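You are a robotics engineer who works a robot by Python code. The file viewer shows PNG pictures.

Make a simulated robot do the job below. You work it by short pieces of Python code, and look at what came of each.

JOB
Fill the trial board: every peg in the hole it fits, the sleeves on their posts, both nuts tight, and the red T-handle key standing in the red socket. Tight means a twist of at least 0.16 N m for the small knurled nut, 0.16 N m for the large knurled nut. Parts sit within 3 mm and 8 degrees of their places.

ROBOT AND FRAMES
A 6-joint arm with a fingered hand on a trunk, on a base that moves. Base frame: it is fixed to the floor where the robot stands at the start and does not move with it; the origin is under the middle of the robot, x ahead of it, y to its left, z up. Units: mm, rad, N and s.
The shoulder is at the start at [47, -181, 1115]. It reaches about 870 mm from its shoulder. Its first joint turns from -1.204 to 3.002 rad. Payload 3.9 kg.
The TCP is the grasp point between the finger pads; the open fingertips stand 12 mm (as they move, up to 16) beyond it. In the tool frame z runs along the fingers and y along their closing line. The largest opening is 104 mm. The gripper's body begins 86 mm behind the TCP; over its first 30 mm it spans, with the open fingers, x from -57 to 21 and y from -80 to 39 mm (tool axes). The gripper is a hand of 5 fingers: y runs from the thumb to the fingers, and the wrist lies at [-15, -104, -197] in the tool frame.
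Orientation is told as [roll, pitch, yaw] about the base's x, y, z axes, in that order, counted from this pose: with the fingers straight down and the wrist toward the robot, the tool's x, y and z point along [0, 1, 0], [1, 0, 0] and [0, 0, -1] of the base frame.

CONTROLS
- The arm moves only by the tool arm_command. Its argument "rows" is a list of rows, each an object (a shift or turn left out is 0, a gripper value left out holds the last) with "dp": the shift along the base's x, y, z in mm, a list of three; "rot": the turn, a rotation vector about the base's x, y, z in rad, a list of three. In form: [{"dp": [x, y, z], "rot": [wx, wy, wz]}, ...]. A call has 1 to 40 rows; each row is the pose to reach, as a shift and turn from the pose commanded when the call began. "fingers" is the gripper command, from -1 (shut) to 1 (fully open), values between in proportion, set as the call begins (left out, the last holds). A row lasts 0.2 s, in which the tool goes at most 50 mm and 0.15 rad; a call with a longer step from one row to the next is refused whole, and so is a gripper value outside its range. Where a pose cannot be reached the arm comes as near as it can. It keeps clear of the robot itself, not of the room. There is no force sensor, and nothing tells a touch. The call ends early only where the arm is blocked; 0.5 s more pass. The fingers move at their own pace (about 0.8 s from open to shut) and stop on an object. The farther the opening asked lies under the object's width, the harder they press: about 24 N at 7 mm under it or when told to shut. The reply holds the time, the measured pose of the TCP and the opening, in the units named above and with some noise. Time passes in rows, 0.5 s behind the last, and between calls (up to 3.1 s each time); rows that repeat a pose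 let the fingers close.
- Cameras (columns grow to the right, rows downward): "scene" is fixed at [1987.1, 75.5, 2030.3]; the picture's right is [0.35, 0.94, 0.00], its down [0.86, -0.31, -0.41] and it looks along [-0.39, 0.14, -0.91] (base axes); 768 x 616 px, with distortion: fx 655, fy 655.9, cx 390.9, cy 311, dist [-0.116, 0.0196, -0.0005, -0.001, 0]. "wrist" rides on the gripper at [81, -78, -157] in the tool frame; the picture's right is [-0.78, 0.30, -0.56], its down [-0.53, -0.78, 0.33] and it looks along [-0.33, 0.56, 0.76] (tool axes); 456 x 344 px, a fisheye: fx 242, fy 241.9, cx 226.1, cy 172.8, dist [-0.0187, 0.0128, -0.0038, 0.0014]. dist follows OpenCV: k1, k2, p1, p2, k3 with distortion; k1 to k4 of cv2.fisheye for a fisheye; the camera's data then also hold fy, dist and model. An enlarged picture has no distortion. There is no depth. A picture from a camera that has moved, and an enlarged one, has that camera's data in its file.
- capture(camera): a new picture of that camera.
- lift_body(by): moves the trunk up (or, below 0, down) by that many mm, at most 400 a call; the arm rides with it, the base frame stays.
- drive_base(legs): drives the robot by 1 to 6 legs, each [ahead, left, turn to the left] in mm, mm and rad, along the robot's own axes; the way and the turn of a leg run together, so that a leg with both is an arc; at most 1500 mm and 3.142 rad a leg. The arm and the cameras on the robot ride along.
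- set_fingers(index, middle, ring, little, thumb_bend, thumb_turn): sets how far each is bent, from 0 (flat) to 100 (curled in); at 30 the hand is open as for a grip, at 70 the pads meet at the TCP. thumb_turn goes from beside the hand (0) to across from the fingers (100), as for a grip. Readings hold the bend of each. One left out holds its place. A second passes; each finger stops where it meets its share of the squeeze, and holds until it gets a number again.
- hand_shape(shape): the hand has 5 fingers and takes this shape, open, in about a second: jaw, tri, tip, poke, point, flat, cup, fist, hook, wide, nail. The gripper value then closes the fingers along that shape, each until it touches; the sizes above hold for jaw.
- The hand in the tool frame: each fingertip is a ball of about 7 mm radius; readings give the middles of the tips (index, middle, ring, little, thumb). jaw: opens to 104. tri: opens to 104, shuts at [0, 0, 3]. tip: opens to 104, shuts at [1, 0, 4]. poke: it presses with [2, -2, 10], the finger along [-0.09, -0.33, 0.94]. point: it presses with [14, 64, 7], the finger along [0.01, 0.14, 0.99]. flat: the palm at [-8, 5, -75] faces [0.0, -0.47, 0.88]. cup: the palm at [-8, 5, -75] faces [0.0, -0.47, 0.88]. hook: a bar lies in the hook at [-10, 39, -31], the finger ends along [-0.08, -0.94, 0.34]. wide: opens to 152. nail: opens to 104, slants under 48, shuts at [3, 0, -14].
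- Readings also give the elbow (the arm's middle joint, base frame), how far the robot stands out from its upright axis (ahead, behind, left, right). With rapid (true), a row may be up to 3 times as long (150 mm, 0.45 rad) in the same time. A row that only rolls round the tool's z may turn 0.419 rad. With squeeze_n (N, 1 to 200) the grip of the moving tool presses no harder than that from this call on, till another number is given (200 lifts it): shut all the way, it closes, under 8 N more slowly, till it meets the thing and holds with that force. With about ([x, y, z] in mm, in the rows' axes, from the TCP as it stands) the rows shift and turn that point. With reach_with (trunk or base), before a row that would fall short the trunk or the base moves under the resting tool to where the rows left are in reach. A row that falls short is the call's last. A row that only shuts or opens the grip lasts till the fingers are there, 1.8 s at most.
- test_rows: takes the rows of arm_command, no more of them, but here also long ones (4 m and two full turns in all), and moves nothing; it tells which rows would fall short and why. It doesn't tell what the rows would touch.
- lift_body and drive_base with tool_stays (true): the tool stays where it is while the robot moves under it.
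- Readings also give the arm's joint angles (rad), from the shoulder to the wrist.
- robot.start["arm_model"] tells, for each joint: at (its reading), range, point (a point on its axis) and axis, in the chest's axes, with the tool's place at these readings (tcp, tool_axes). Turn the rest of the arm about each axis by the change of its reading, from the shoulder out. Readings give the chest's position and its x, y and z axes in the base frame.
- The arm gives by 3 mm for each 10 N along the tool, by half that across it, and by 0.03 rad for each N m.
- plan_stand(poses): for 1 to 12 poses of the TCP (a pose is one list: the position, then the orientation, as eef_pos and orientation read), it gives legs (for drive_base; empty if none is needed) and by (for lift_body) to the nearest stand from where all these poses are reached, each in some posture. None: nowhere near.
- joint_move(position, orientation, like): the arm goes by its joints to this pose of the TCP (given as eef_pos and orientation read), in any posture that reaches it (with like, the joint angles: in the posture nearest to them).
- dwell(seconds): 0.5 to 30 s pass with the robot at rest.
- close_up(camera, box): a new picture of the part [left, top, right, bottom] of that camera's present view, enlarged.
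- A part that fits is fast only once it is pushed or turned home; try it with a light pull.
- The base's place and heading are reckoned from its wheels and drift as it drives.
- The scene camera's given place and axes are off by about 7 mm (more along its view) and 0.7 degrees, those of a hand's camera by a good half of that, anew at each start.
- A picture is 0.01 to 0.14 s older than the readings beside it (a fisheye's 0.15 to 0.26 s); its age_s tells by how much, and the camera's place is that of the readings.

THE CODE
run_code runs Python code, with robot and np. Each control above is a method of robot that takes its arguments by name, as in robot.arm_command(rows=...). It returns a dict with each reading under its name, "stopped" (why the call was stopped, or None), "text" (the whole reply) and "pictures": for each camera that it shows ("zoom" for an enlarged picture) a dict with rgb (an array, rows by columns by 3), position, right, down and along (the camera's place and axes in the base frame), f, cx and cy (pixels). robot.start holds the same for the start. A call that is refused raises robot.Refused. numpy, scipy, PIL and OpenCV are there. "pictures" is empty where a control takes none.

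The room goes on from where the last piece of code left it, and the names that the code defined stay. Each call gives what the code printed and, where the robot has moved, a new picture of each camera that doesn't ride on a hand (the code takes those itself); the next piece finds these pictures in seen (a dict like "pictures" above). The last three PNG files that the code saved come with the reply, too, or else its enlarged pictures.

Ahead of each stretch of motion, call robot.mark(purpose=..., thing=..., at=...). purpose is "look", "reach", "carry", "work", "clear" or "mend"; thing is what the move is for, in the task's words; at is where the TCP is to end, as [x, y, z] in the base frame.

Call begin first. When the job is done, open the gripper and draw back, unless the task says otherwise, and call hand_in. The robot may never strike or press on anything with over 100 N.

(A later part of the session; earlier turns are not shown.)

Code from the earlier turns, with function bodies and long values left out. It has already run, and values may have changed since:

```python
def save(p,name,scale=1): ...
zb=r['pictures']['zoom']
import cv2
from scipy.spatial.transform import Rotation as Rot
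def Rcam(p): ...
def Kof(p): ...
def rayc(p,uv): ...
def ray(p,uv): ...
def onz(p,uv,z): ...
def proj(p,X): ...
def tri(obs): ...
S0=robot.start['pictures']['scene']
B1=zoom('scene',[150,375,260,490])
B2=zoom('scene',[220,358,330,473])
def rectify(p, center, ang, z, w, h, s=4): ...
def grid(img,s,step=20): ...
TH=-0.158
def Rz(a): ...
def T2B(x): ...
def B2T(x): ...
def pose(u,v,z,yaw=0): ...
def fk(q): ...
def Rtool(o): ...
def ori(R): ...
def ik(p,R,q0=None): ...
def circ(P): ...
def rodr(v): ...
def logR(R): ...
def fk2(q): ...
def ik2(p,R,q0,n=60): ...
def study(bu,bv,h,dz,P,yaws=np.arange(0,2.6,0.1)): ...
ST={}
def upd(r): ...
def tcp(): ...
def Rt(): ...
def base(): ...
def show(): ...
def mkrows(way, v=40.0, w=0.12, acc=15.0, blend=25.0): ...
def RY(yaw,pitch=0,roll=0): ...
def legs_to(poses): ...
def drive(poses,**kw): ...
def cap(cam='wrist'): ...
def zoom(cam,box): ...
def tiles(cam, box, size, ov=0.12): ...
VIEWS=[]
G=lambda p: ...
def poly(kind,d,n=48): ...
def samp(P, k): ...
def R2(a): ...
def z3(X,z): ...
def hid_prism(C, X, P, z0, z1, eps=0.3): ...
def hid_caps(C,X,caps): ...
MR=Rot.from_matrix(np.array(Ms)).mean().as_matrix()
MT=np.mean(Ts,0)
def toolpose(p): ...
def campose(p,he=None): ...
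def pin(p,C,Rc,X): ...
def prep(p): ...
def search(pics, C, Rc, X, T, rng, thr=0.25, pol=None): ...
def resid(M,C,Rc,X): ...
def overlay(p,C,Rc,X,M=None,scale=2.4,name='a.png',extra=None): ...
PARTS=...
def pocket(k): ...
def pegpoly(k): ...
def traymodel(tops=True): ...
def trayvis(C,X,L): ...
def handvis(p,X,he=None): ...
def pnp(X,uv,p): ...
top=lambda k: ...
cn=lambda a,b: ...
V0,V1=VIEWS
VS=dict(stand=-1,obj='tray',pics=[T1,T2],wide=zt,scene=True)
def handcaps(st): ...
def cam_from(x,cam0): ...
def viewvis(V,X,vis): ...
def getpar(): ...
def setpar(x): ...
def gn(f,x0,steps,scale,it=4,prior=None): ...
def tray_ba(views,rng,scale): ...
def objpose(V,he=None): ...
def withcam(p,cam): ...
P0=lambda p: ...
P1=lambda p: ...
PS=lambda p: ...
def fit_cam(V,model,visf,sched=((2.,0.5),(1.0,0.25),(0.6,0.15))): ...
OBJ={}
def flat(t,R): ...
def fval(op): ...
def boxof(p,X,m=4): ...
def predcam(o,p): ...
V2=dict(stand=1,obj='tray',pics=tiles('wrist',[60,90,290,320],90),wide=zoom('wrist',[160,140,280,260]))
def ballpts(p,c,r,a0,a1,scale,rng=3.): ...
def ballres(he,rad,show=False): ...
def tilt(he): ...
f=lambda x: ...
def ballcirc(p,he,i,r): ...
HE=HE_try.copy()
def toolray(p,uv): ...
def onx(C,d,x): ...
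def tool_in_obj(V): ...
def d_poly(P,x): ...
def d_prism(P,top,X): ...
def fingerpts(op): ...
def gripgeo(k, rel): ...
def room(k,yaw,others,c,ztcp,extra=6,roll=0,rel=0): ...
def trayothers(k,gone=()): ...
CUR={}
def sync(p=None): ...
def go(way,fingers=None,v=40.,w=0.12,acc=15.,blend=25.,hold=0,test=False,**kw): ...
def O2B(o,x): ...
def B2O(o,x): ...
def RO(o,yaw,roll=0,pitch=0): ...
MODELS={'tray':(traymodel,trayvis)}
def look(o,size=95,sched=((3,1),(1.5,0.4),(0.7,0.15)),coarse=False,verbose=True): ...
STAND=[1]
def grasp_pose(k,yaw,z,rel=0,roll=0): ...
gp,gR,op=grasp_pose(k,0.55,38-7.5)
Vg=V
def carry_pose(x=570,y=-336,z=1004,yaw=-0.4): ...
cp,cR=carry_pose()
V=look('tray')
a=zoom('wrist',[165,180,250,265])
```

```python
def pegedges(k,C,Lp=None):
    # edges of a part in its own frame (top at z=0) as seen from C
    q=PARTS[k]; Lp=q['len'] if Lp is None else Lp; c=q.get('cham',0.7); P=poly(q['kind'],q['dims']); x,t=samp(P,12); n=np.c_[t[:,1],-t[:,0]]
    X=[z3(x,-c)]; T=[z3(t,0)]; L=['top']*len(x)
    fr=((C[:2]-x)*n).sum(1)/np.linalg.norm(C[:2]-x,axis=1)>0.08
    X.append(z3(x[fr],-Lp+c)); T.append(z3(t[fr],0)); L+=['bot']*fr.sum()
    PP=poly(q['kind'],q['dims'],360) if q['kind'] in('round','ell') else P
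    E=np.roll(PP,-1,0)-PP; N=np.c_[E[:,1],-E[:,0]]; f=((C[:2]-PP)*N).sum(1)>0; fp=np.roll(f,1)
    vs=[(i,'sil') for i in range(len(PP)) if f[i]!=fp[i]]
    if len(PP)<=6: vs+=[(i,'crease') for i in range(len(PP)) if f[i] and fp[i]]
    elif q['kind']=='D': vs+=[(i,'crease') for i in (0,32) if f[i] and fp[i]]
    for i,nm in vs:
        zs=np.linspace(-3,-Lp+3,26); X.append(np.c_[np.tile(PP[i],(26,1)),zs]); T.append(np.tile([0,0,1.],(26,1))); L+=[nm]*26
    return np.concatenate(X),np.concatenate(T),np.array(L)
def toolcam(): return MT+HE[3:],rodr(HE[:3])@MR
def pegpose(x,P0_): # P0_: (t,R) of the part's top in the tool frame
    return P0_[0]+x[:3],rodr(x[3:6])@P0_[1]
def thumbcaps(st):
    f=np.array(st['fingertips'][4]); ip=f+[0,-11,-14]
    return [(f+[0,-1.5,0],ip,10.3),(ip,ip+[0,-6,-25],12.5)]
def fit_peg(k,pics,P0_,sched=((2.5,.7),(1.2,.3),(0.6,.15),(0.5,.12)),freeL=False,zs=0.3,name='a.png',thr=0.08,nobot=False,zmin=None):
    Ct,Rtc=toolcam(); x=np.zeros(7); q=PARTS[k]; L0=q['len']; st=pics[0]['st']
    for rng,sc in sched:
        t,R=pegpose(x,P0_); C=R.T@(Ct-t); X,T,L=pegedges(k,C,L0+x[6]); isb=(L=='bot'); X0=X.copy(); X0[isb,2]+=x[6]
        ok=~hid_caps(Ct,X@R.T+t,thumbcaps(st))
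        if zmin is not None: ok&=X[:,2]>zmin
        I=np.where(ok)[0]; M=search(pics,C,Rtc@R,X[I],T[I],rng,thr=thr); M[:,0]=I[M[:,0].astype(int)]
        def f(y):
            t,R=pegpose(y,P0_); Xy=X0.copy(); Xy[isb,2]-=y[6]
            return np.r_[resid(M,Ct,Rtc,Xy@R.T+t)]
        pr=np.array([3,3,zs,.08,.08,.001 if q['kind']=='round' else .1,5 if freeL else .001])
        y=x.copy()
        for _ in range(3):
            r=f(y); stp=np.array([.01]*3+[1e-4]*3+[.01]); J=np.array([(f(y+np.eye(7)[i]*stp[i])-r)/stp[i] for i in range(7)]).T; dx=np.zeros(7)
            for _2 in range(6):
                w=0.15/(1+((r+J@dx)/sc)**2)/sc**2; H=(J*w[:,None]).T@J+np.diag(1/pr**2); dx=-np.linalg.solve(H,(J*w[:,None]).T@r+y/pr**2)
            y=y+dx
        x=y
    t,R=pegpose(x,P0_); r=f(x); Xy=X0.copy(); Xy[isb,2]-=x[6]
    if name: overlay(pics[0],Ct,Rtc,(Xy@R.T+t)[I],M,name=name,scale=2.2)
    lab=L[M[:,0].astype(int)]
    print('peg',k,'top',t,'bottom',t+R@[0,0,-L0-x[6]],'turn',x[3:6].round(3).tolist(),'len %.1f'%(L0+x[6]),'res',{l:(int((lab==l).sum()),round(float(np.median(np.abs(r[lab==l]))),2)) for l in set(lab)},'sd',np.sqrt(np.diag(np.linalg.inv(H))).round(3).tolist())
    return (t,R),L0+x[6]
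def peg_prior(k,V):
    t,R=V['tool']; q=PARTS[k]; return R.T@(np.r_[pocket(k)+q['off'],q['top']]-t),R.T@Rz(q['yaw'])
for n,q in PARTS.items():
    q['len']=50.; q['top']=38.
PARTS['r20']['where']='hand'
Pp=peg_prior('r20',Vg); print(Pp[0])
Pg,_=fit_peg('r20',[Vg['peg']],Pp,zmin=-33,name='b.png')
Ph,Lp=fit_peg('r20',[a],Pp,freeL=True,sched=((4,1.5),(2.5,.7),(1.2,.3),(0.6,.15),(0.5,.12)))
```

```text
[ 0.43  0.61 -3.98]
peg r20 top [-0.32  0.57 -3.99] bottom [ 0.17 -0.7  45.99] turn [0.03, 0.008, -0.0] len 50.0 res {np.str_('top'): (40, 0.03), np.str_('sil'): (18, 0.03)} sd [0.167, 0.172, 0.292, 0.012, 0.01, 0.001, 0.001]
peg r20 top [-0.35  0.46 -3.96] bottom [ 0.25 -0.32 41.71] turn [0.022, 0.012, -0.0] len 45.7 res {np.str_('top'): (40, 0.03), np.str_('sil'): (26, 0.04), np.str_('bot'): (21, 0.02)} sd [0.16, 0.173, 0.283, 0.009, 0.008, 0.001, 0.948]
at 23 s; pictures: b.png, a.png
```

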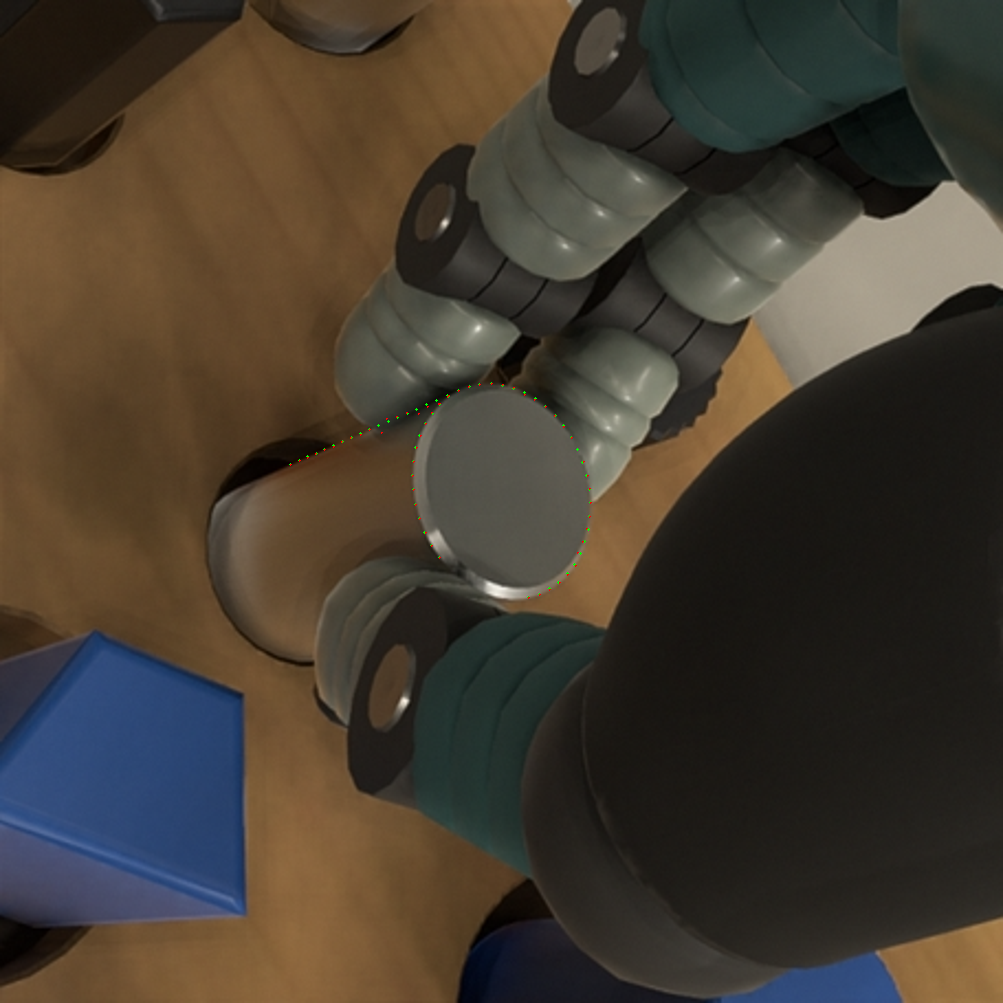

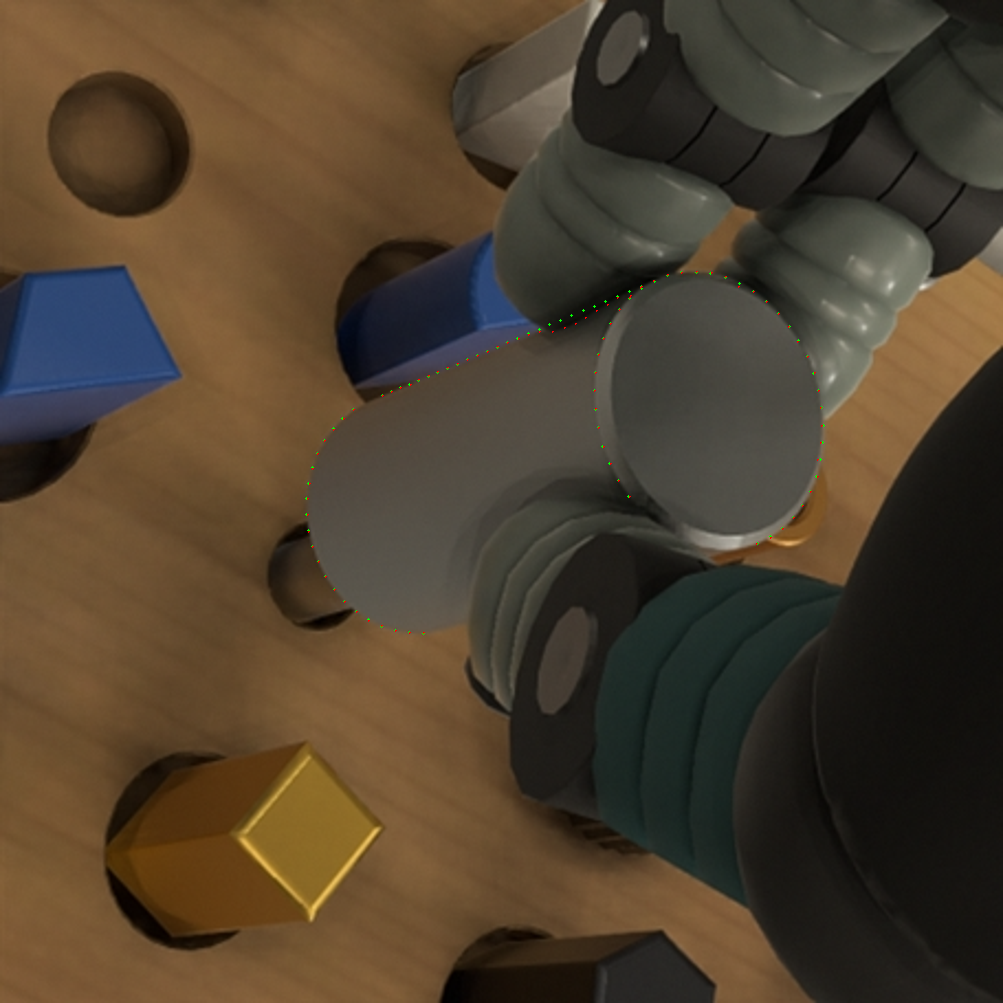

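```python
def score_edges(pics,C,Rc,X,T):
    M=search(pics,C,Rc,X,T,0.25,thr=0.0); 
    if not len(M): return 0
    r=resid(M,C,Rc,X); return (M[:,5]*np.exp(-0.5*(r/0.15)**2)).sum()/len(X)
for V in (V1,V2):
  C,Rc=V['cam']
  for k in ('trap','tri'):
    x,t=samp(pegpoly(k),20); n=np.c_[t[:,1],-t[:,0]]; fr=((C[:2]-x)*n).sum(1)>0; out=[]
    for d in np.arange(5,12,0.5):
        X=z3(x[fr],-d); u=X+(C-X)*(d/(C[2]+d)); ok=np.linalg.norm(u[:,:2]-pocket(k),axis=1)<PARTS[k]['pr']-1
        out.append(score_edges(V['pics'],C,Rc,X[ok],z3(t[fr],0)[ok]) if ok.sum()>3 else 0)
    print(k,np.array(out))
V=VIEWS[-1]; C,Rc=V['cam']; x,t=samp(poly('round',[2*PARTS['r20']['pr']]),1); x=x+pocket('r20'); out=[]
for d in np.arange(5,12,0.5):
    X=z3(x,-d); u=X+(C-X)*(d/(C[2]+d)); ok=np.linalg.norm(u[:,:2]-pocket('r20'),axis=1)<PARTS['r20']['pr']-1; out.append(score_edges([a],C,Rc,X[ok],z3(t,0)[ok]))
print('pocket',np.array(out))
# ---------- board ----------
HOLES={}
for r_,names in enumerate([['r12','sq20','tri','r20','rectS'],['hex20','ell','r24','sq12','D'],['rectL','r16','trap','hex15','sq16']]):
    for c_,n in enumerate(names):
        d=PARTS[n]['dims'].copy(); d=d+(3.8 if n=='tri' else 2.2)
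        if n=='trap': d=np.array([18.2,29.3,15.5])
        HOLES[n]=dict(c=np.array([-65.5+43*r_,(2-c_)*58.]),dims=d,filled=False,h=30.)
POSTS={'nutS':dict(c=np.array([70.5,116.]),cyl=[[24.,20.],[7.,34.]]),'slS':dict(c=np.array([70.5,58.]),cyl=[[9.5,30.]]),'key':dict(c=np.array([70.5,0.]),cyl=[[24.,24.]]),'slL':dict(c=np.array([70.5,-58.]),cyl=[[14.5,30.]]),'nutL':dict(c=np.array([70.5,-116.]),cyl=[[24.,20.],[11.,34.]])}
BD=dict(L=190.,W=300.)
def holepoly(k): return poly(PARTS[k]['kind'],HOLES[k]['dims'])+HOLES[k]['c']
def seatpoly(k): return poly(PARTS[k]['kind'],PARTS[k]['dims'])+HOLES[k]['c']
def boardmodel():
    X=[];T=[];L=[]; P=poly('rect',[BD['L'],BD['W']])
    for i in range(4):
        f=np.linspace(0.05,0.95,50)[:,None]; A,B=P[i],P[(i+1)%4]; X.append(z3(A*(1-f)+B*f,0)); T.append(z3(np.repeat([(B-A)/np.linalg.norm(B-A)],50,0),0)); L+=['edge%d'%i]*50
    for k,h in HOLES.items():
        x,t=samp(holepoly(k),9); X.append(z3(x,0)); T.append(z3(t,0)); L+=['h_'+k]*len(x)
    for k,q in POSTS.items():
        for j,(d,h) in enumerate(q['cyl']):
            x,t=samp(poly('round',[d]),1); X.append(z3(x+q['c'],h)); T.append(z3(t,0)); L+=['t_%s%d'%(k,j)]*len(x)
            if j==0: X.append(z3(x+q['c'],0)); T.append(z3(t,0)); L+=['b_'+k]*len(x)
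    return np.concatenate(X),np.concatenate(T),np.array(L)
HELD={}
def boardvis(C,X,L):
    h=np.zeros(len(X),bool)
    for k,q in HOLES.items():
        if q['filled']: h|=hid_prism(C,X,seatpoly(k),-5,q['h'],np.where(L=='h_'+k,-0.3,-1.0)[:,None])
    for k,q in POSTS.items():
        for j,(d,hh) in enumerate(q['cyl']):
            own=(L=='t_%s%d'%(k,j)); h|=hid_prism(C,X,poly('round',[d],16)+q['c'],-5,hh,np.where(L=='b_'+k,0.4,-0.8)[:,None])&~own
        if 'on' in q: h|=hid_prism(C,X,poly('round',[q['on'][0]],16)+q['c'],-5,q['on'][1],-1.)
    return ~h
MODELS['board']=(boardmodel,boardvis)
H3=lambda k: np.r_[HOLES[k]['c'],0]
BS=dict(obj='board',pics=[B1,B2],wide=zb,scene=True)
BS['cam']=pnp([H3('r12'),H3('rectS'),H3('r24'),H3('rectL'),H3('sq16'),H3('r20'),H3('r16'),np.r_[POSTS['key']['c'],24]],[(609,123),(119,212),(374,254),(633,297),(130,392),(243,189),(509,320),(380,435)],zb)
def getb():
    x=[BD['L'],BD['W']]
    for k,q in HOLES.items(): x+=[*q['c'],*q['dims']]
    for k,q in POSTS.items(): x+=[*q['c'],*np.ravel(q['cyl'])]
    return np.array(x)
def setb(x):
    BD['L'],BD['W']=x[:2]; i=2
    for k,q in HOLES.items():
        n=len(q['dims']); q['c']=np.array(x[i:i+2]); q['dims']=np.array(x[i+2:i+2+n]); i+=2+n
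    for k,q in POSTS.items():
        n=len(q['cyl']); q['c']=np.array(x[i:i+2]); q['cyl']=np.array(x[i+2:i+2+2*n]).reshape(n,2).tolist(); i+=2+2*n
X,T,L=boardmodel(); fit_cam(BS,(X,T,L),boardvis); print(BS['cam'][0],BS['res'])
overlay(B1,*BS['cam'],X[boardvis(BS['cam'][0],X,L)],name='a.png',scale=1.7); overlay(B2,*BS['cam'],X[boardvis(BS['cam'][0],X,L)],name='b.png',scale=1.7)
```

```text
trap [0.22 0.22 0.22 0.23 0.24 0.21 0.12 0.04 0.01 0.01 0.01 0.02 0.02 0.01]
tri [0.06 0.03 0.03 0.13 0.29 0.39 0.33 0.18 0.05 0.01 0.   0.   0.01 0.02]
trap [0.26 0.29 0.35 0.47 0.63 0.68 0.58 0.52 0.5  0.48 0.44 0.37 0.31 0.25]
tri [0.48 0.42 0.32 0.26 0.18 0.12 0.08 0.05 0.03 0.02 0.01 0.   0.   0.  ]
pocket [0.03 0.06 0.07 0.07 0.03 0.02 0.03 0.11 0.14 0.07 0.01 0.01 0.05 0.1 ]
[ 387.24  218.94 1231.36] 0.24469460059208498
at 23 s; pictures: a.png, b.png
```

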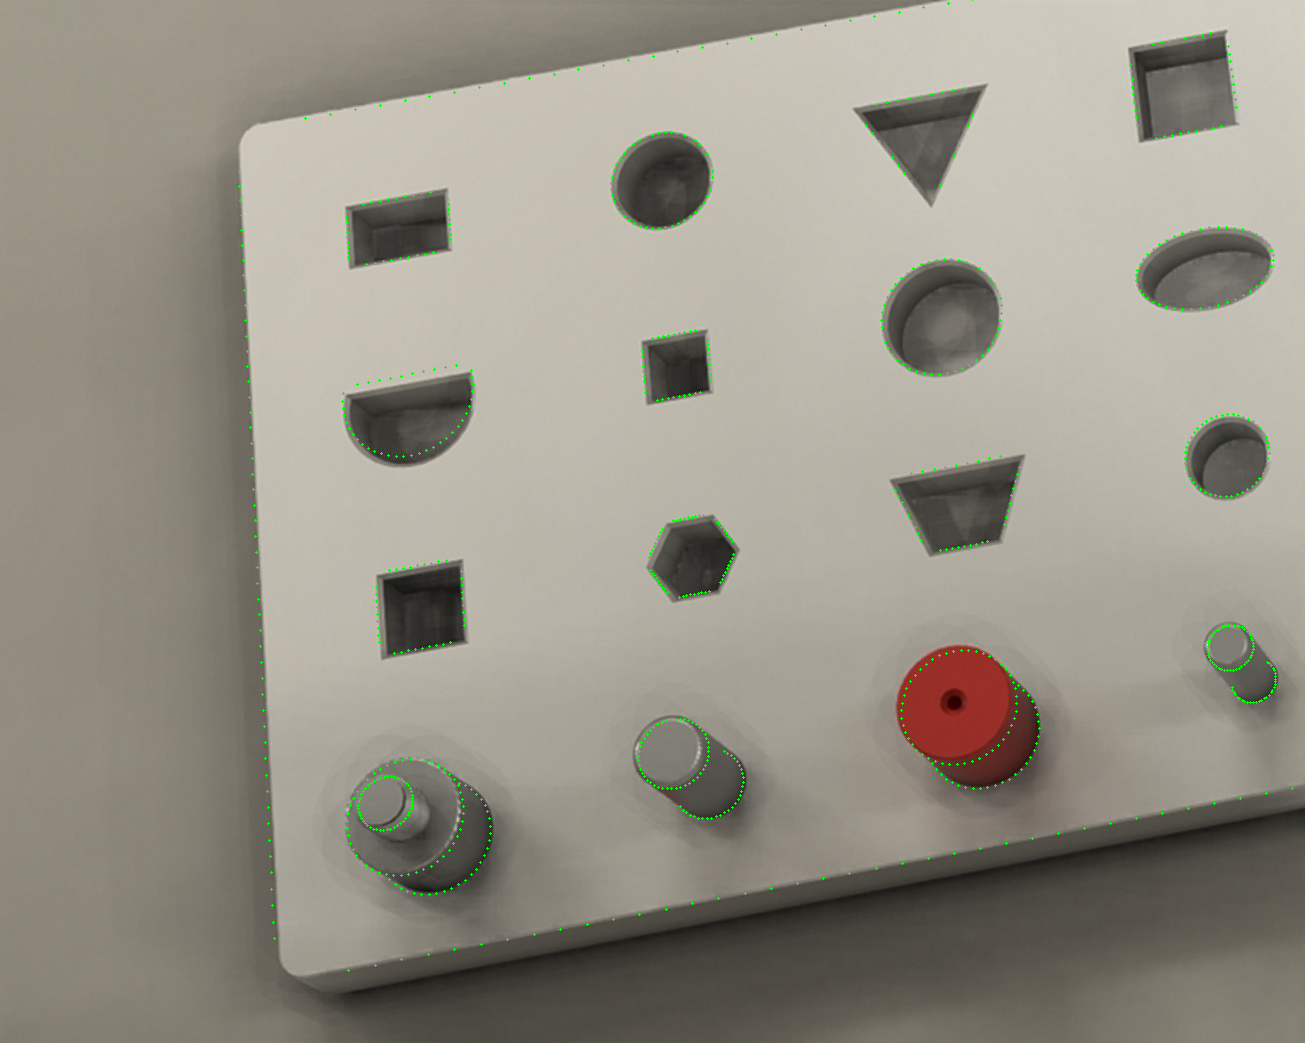

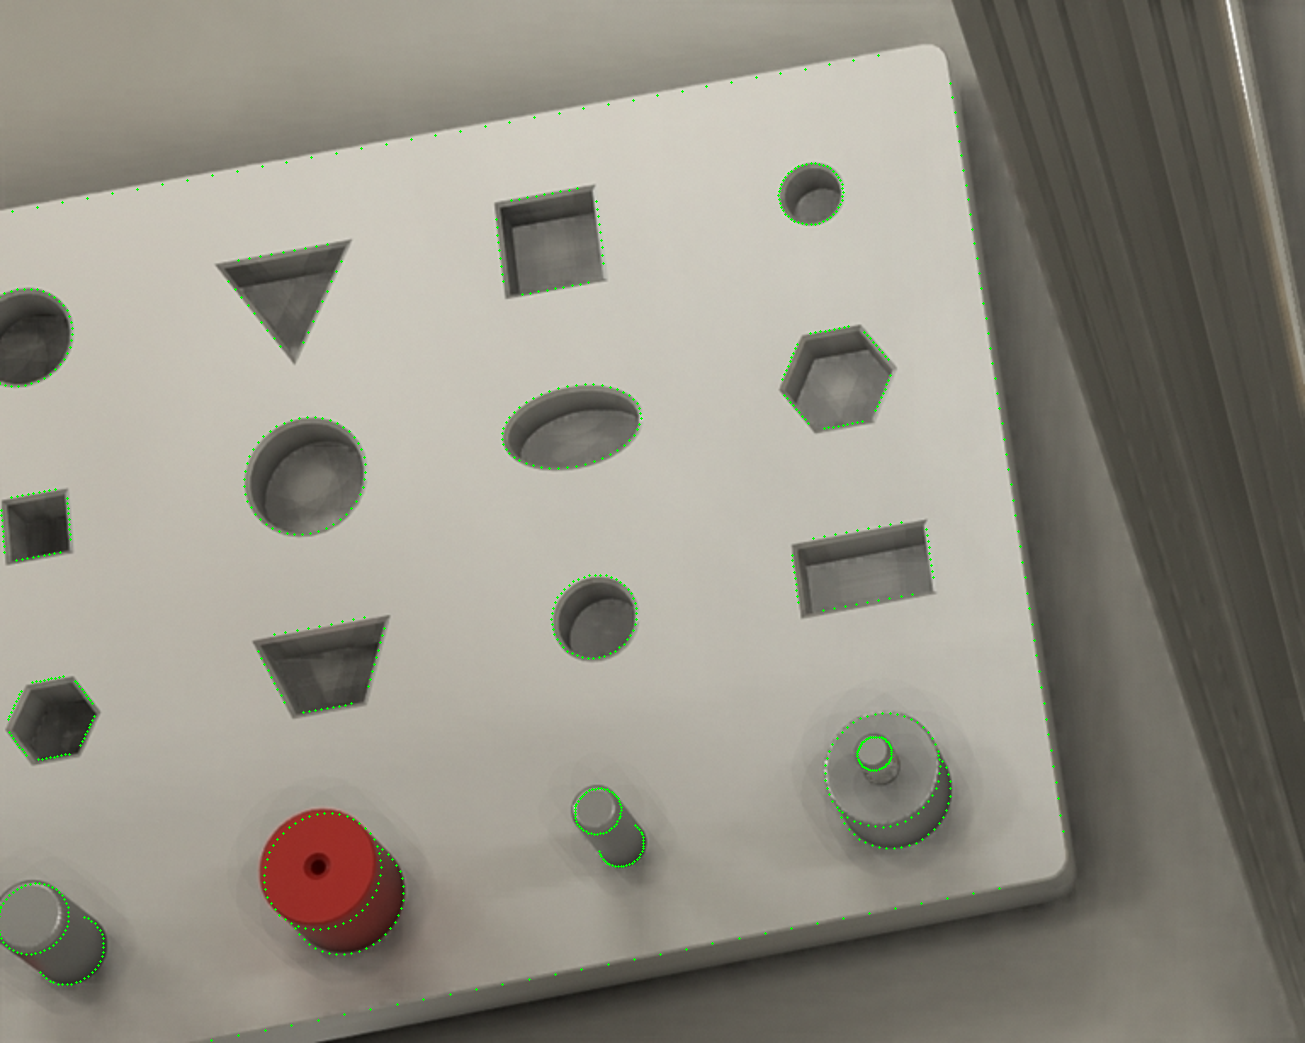

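```python
for q in PARTS.values(): q['len']=46.
HOLES['D']['c'][0]+=1.8; POSTS['key']['cyl'][0][1]=28.
for k in HOLES: HOLES[k]['c'][0]+=0.4*PARTS['r20']['row']*0+0.45*((HOLES[k]['c'][0]+65.5)/43)
def board_ba(views,rng,scale,pr=1.):
    X,T,L=boardmodel(); Ms=[]
    for V in views:
        C,Rc=V['cam']; I=np.where(viewvis(V,X,V['vis'] if 'vis' in V else boardvis(C,X,L)))[0]
        M=search(V['pics'],C,Rc,X[I],T[I],rng,thr=0.12); M[:,0]=I[M[:,0].astype(int)]; Ms.append(M); V['M']=M
    p0=getb(); n=len(p0)
    def f(x):
        setb(x[:n]); X,_,_=boardmodel(); hc=np.array([h['c'] for h in HOLES.values()]); cols=np.tile([116,58,0,-58,-116.],3)
        return np.concatenate([resid(M,*cam_from(x[n+6*i:n+6*i+6],V['cam']),X) for i,(V,M) in enumerate(zip(views,Ms))]+[(hc[:,1]-cols)*0.5])
    x,r,H=gn(f,np.r_[p0,np.zeros(6*len(views))],np.r_[np.full(n,0.01),np.tile([1e-5]*3+[0.01]*3,len(views))],scale,2,np.r_[np.full(n,pr),np.tile([.05]*3+[20]*3,len(views))])
    setb(x[:n])
    for i,V in enumerate(views): V['cam']=cam_from(x[n+6*i:n+6*i+6],V['cam'])
    print(len(r),np.median(np.abs(r)))
for rng,sc in ((1.5,0.5),(1.0,0.25),(0.7,0.2)): board_ba([BS],rng,sc,0.3)
# board in the tray's frame, through the scene camera
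Ct,Rt_=VS['cam']; Cb,Rb=BS['cam']; Rwb=Rt_.T@Rb; print(Ct-Rwb@Cb,Rot.from_matrix(Rwb).as_euler('xyz').round(4).tolist())
print('table edge',onz(PS(S0),[(0,250),(265,202),(600,146)],-16))
WB=(np.r_[onz(PS(S0),proj(withcam(S0,BS['cam']),[0,0,0]),4)],Rz(np.arctan2(Rwb[1,0],Rwb[0,0]))); print(WB[0])
def setworld(o):
    t,R=flat(*OBJ[o])
    if o=='tray': OBJ['board']=(t+R@WB[0],R@WB[1])
    else: Rw=R@WB[1].T; OBJ['tray']=(t-Rw@WB[0],Rw)
def W2T(P):
    t,R=flat(*OBJ['tray']); return np.r_[B2T(t+R@[P[0],P[1],0])[:2],P[2]+np.arctan2(R[1,0],R[0,0])-TH]
def baseW():
    t,R=flat(*OBJ['tray']); x,y,h=ST['robot x, y, heading']; return np.r_[((np.array([x,y,0])-t)@R)[:2],h-np.arctan2(R[1,0],R[0,0])]
setworld('tray'); print(baseW())
```

```text
1325 0.135357407407629
1324 0.0917889418587856
1307 0.07206465248987291
[ 185.28 -717.65    9.29] [0.0058, -0.015, 0.0038]
table edge [[ -313.37 -1229.07   -16.  ]
 [ -319.88  -612.02   -16.  ]
 [ -335.52   199.89   -16.  ]]
[ 183.74 -718.63    4.  ]
[-730.73  125.57    0.43]
at 23 s; pictures: none, as the robot has not moved
```

```python
HD=0.42
r=drive([W2T((-1085,-130,HD)),W2T((-1085,-635,HD))]); show(); print(baseW())
w=cap(); save(w,'a.png',2)
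```

```text
t 29.4 tcpT [ 974.93  209.2  1003.9 ] oriT [0.004, -0.001, 0.003] open 11.5 base [317.97 296.73   0.41] elbowT [658.46 168.71 975.5 ] q [0.784, 0.208, 0.0, 1.749, -0.035, -1.855, 0.293]
[-1084.7   -635.57     0.43]
at 29 s; pictures: scene, a.png
```

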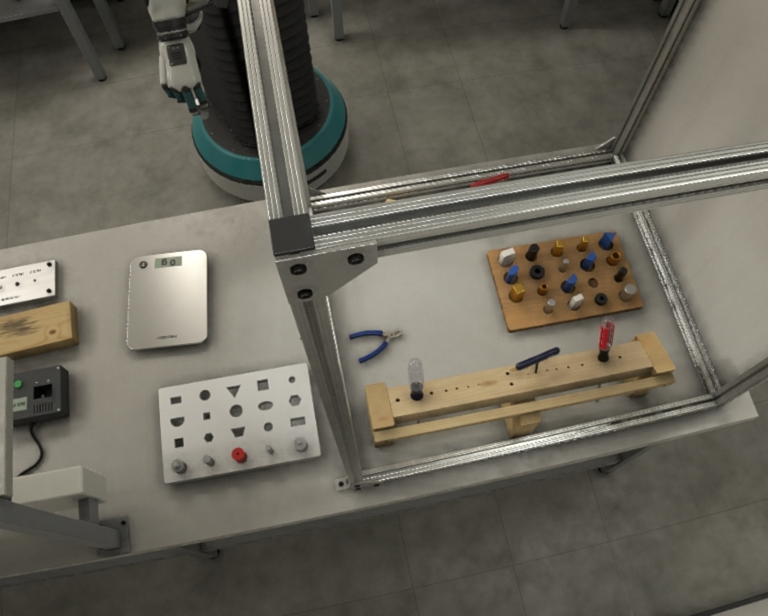

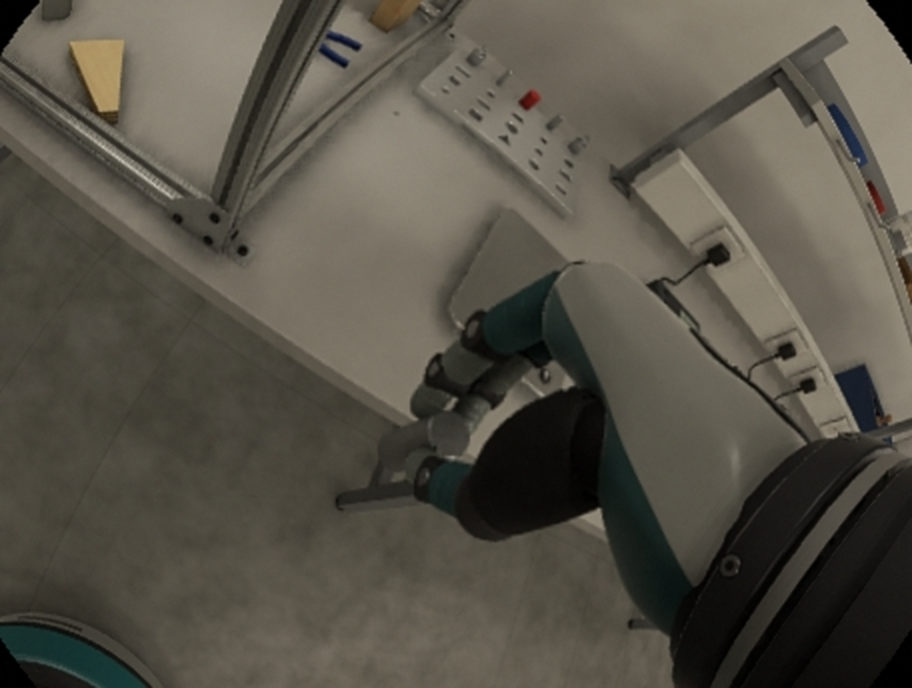

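```python
def coarse_fit(o,w,R=45,verbose=False):
    mf,vf=MODELS[o]; X,T,L=mf(); C,Rc=predcam(o,w); t,Ro=OBJ[o]
    cor=np.array([[a,b,0] for a in (-130,130) for b in (-185,185)])@Ro.T+t
    bx=np.array(boxof(w,cor,2)); bx=np.clip(bx,[30,0,30,0],[330,344,330,344])
    ps=tiles('wrist',bx,150) if max(bx[2]-bx[0],bx[3]-bx[1])>150 else [zoom('wrist',bx)]
    ok=(np.abs(X[:,2])<0.1)&vf(C,X,L)&handvis(w,X@Ro.T+t); X,T=X[ok],T[ok]
    s=1.5; A,B=np.meshgrid(np.arange(-160,160,1/s),np.arange(-215,215,1/s),indexing='ij'); Pn=np.c_[A.ravel(),B.ravel(),0*A.ravel()]
    gx=np.zeros(A.shape,np.float32); gy=gx.copy(); bestm=np.zeros(A.shape)
    for p in ps:
        uv=pin(p,C,Rc,Pn).reshape(A.shape+(2,)).astype(np.float32); m=np.minimum(uv.min(2),455-uv.max(2))
        im=cv2.GaussianBlur(cv2.remap(prep(p).mean(2),uv[...,0],uv[...,1],cv2.INTER_LINEAR,borderMode=cv2.BORDER_REPLICATE),(0,0),1.3)
        g0,g1=np.gradient(im); u=m>np.maximum(bestm,4); gx[u]=g0[u]; gy[u]=g1[u]; bestm[u]=m[u]
    g=np.hypot(gx,gy)+1e-6; wt=np.minimum(g,0.25)/g**2; c2=(gx*gx-gy*gy)*wt; s2=2*gx*gy*wt
    best=(-1,)
    for th in np.arange(-0.07,0.0701,0.007):
        x=X[:,:2]@R2(th).T; n=np.c_[T[:,1],-T[:,0]]@R2(th).T; k=int(R*s)
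        tc=np.zeros((A.shape[0]-2*k,A.shape[1]-2*k),np.float32); ts=tc.copy()
        i=np.round((x[:,0]+160)*s).astype(int)-k; j=np.round((x[:,1]+215)*s).astype(int)-k; u=(i>=0)&(j>=0)&(i<tc.shape[0])&(j<tc.shape[1])
        np.add.at(tc,(i[u],j[u]),(n[:,0]**2-n[:,1]**2)[u]); np.add.at(ts,(i[u],j[u]),(2*n[:,0]*n[:,1])[u])
        sc=cv2.matchTemplate(c2.astype(np.float32),tc,cv2.TM_CCORR)+cv2.matchTemplate(s2.astype(np.float32),ts,cv2.TM_CCORR)
        ij=np.unravel_index(sc.argmax(),sc.shape)
        if sc.max()>best[0]: best=(sc.max(),th,(ij[0]-k)/s,(ij[1]-k)/s)
    print('coarse',o,'score %.3f'%(best[0]/len(X)),np.round(best[1:],3))
    OBJ[o]=(t+Ro@[best[2],best[3],0],Ro@Rz(best[1])); return best[0]/len(X)
STAND[0]=2
V=look('board',coarse=True,size=70,sched=((4,1.5),(3,1),(1.5,0.4),(1,0.25)))
X,T,L=boardmodel(); p=V['pics'][0]; overlay(p,*V['cam'],X[V['M'][:,0].astype(int)],V['M'],name='a.png',scale=2)
Pb=withcam(w,V['cam']); Sb=withcam(S0,BS['cam'])
print('shelf',tri([(Pb,np.array((778,66))/2),(Sb,(12,500))]),tri([(Pb,np.array((680,150))/2),(Sb,(88,465))]))
print('post',onz(Pb,np.array([(232,218),(242,250)])/2,-8))
setworld('board'); print(baseW())
```

```text
coarse board score 0.194 [ -0.01  17.33 -20.  ]
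board n 1088 res 0.34 tool [-620.02   23.96  204.61] [0.0, -0.001, 0.034] | obj [1595.91  165.9   802.11] [-0.0008, -0.0023, -0.0296]
shelf (array([ 169.89, -239.58,  381.47]), [np.float64(3.3113648246230154), np.float64(3.3113648246230043)]) (array([  75.96, -232.25,  149.39]), [np.float64(1.0603566082561287), np.float64(1.0603566082561857)])
post [[-453.55  193.77   -8.  ]
 [-474.54  166.55   -8.  ]]
[-1097.87  -630.67     0.44]
at 29 s; pictures: a.png
```

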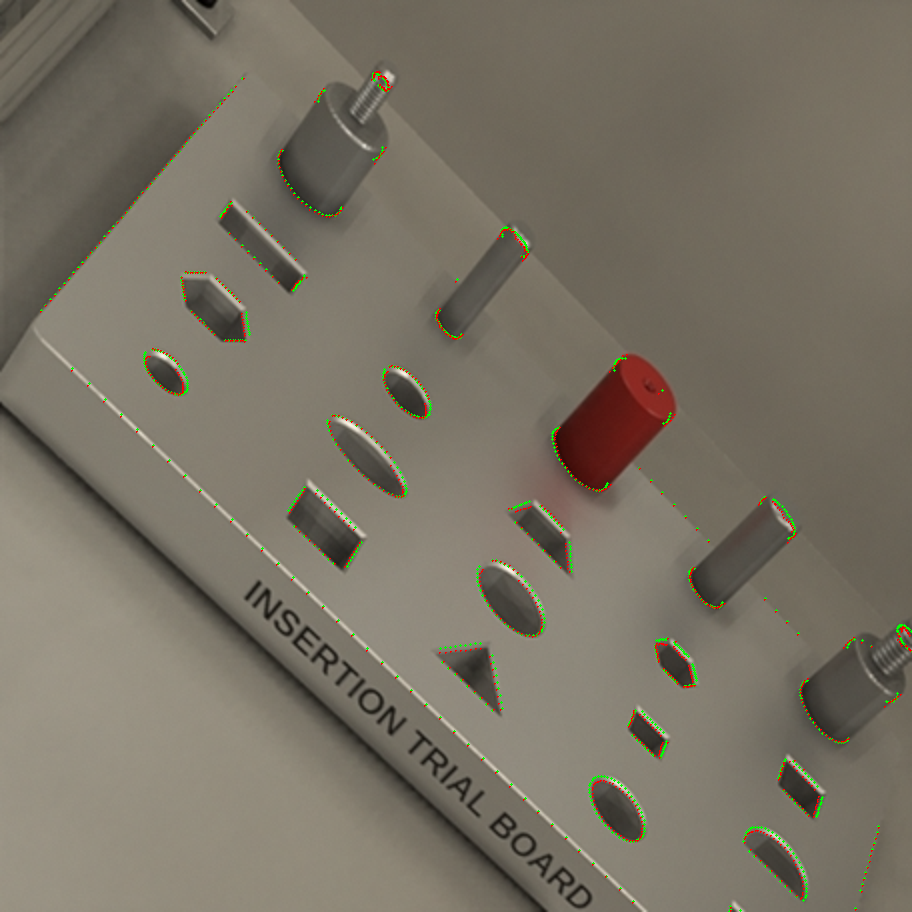

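```python
WB=(np.r_[WB[0][:2],8.],WB[1]); setworld('board')
BV0=V
r=drive([W2T((-570,-635,HD))]); upd(robot.dwell(seconds=0.5)); show(); STAND[0]=3
V=look('board',coarse=True,size=70,sched=((3,1),(1.5,0.4),(1,0.25))); BV1=V
setworld('board'); print(baseW())
a=zoom('wrist',[165,180,250,265])
Ph,Lp=fit_peg('r20',[a],Ph)
save(V['plain'],'b.png',2.2)
```

```text
t 33.8 tcpT [1506.03  165.42 1004.7 ] oriT [0.001, -0.005, -0.018] open 12.3 base [855.49 257.82   0.38] elbowT [1190.49  128.62  971.9 ] q [0.782, 0.213, 0.0, 1.751, -0.03, -1.855, 0.295]
coarse board score 0.238 [ 0.01  4.67 18.  ]
board n 906 res 0.21 tool [-92.79 -21.24 201.81] [0.001, -0.002, -0.0] | obj [1600.37  183.52  804.32] [-0.001, -0.0007, -0.0162]
[-562.48 -659.26    0.4 ]
peg r20 top [-0.59  0.46 -3.92] bottom [-0.45 -0.62 42.07] turn [0.006, -0.01, -0.0] len 46.0 res {np.str_('top'): (37, 0.05), np.str_('sil'): (27, 0.01), np.str_('bot'): (21, 0.01)} sd [0.162, 0.186, 0.281, 0.004, 0.003, 0.001, 0.001]
at 34 s; pictures: scene, a.png, b.png
```

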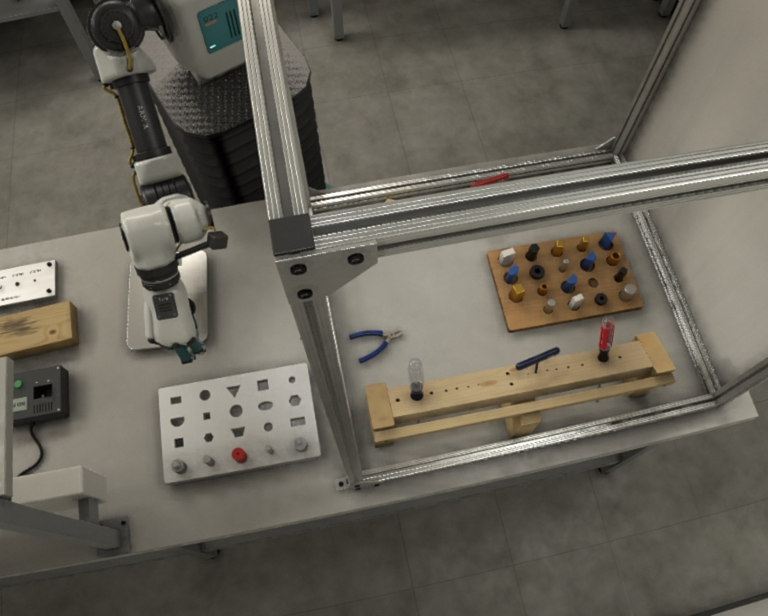

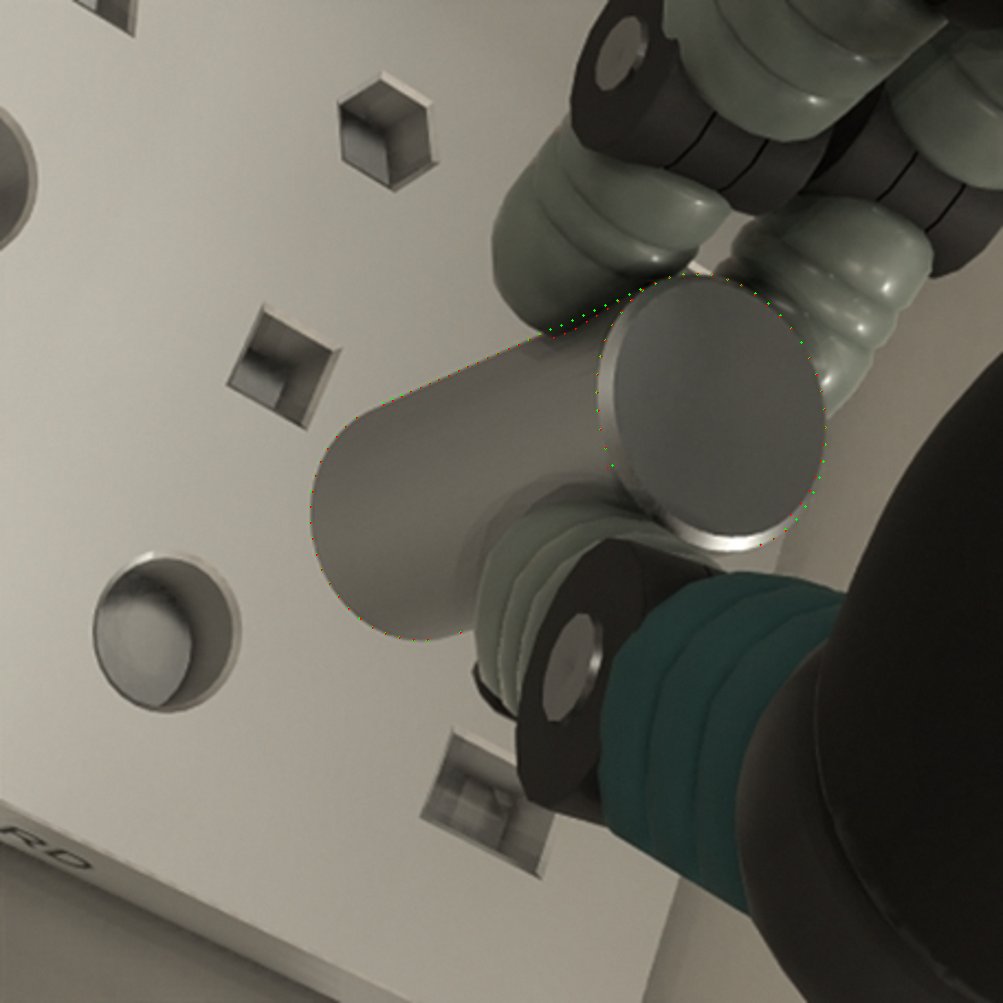

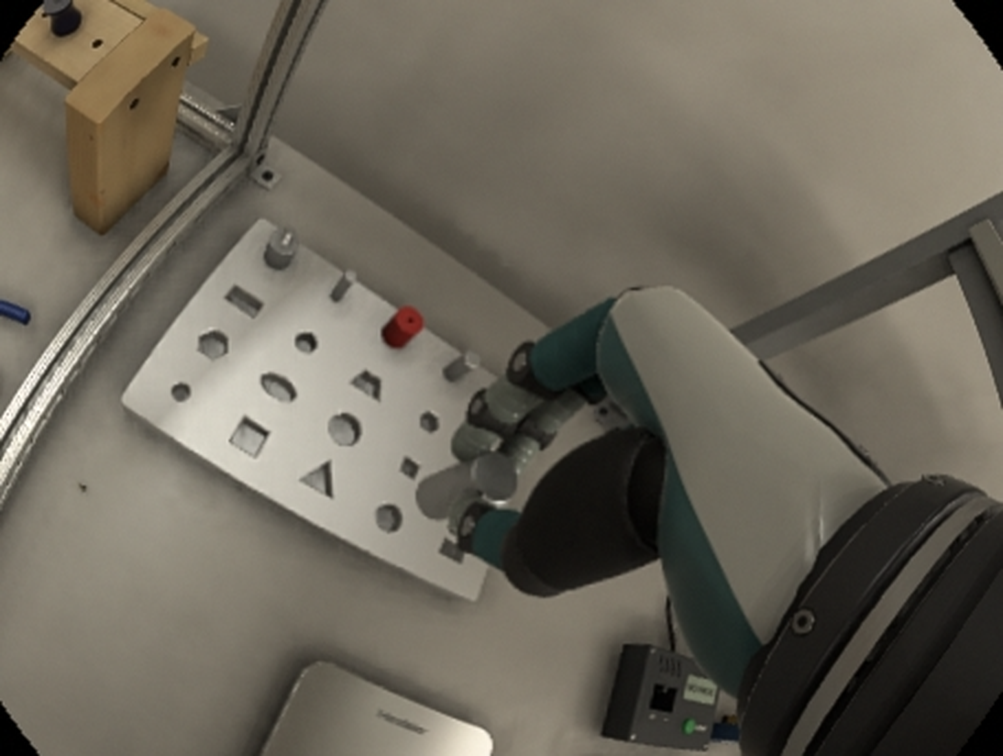

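```python
def place_pose(Pin,k,c,zbot,yaw_part=0.,tool_yaw=None):
    # tool pose (board frame) that holds the part upright with its bottom at (c, zbot)
    t,R=Pin; Ro=Rz(yaw_part)@R.T
    if tool_yaw is not None: Ro=Rz(tool_yaw-ori(Ro)[2])@Ro
    return np.r_[c,zbot+PARTS[k]['len']]-Ro@t,Ro
k='r20'; pp,pR=place_pose(Ph,k,HOLES[k]['c'],10,tool_yaw=0); print(pp,ori(pR))
robot.mark(purpose='carry',thing='20 mm round peg',at=[float(a) for a in O2B('board',pp-[0,0,20])])
go([(O2B('board',pp+[0,0,40]),OBJ['board'][1]@pR),(O2B('board',pp),None)],v=35,acc=8,hold=2); show()
V=look('board',size=80,sched=((3,1),(1.5,0.4),(1,0.25))); BV2=V
a=zoom('wrist',[165,180,250,265]); Ph,_=fit_peg('r20',[a],Ph)
save(zoom('wrist',[120,160,180,220]),'b.png',2.2); save(zoom('scene',[160,340,260,420]),'c.png',1.3)
```

```text
[-65.45 -57.68  52.07] [-0.   -0.02  0.  ]
t 35.9 tcpT [1533.02  127.6   854.4 ] oriT [-0.002, -0.025, -0.016] open 12.1 base [855.49 257.82   0.38] elbowT [1135.59   74.1   928.3 ] q [0.525, 0.302, 0.0, 1.566, 0.049, -1.401, 0.358]
board n 817 res 0.18 tool [-66.01 -59.25  51.63] [-0.004, -0.025, 0.002] | obj [1600.7   184.72  803.51] [-0.0001, 0.0009, -0.0181]
peg r20 top [-0.81  0.2  -3.87] bottom [-1.4  -0.8  42.11] turn [-0.002, -0.016, 0.0] len 46.0 res {np.str_('top'): (41, 0.03), np.str_('sil'): (26, 0.0), np.str_('bot'): (18, 0.02)} sd [0.156, 0.167, 0.276, 0.003, 0.003, 0.001, 0.001]
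at 36 s; pictures: scene, a.png, b.png, c.png
```

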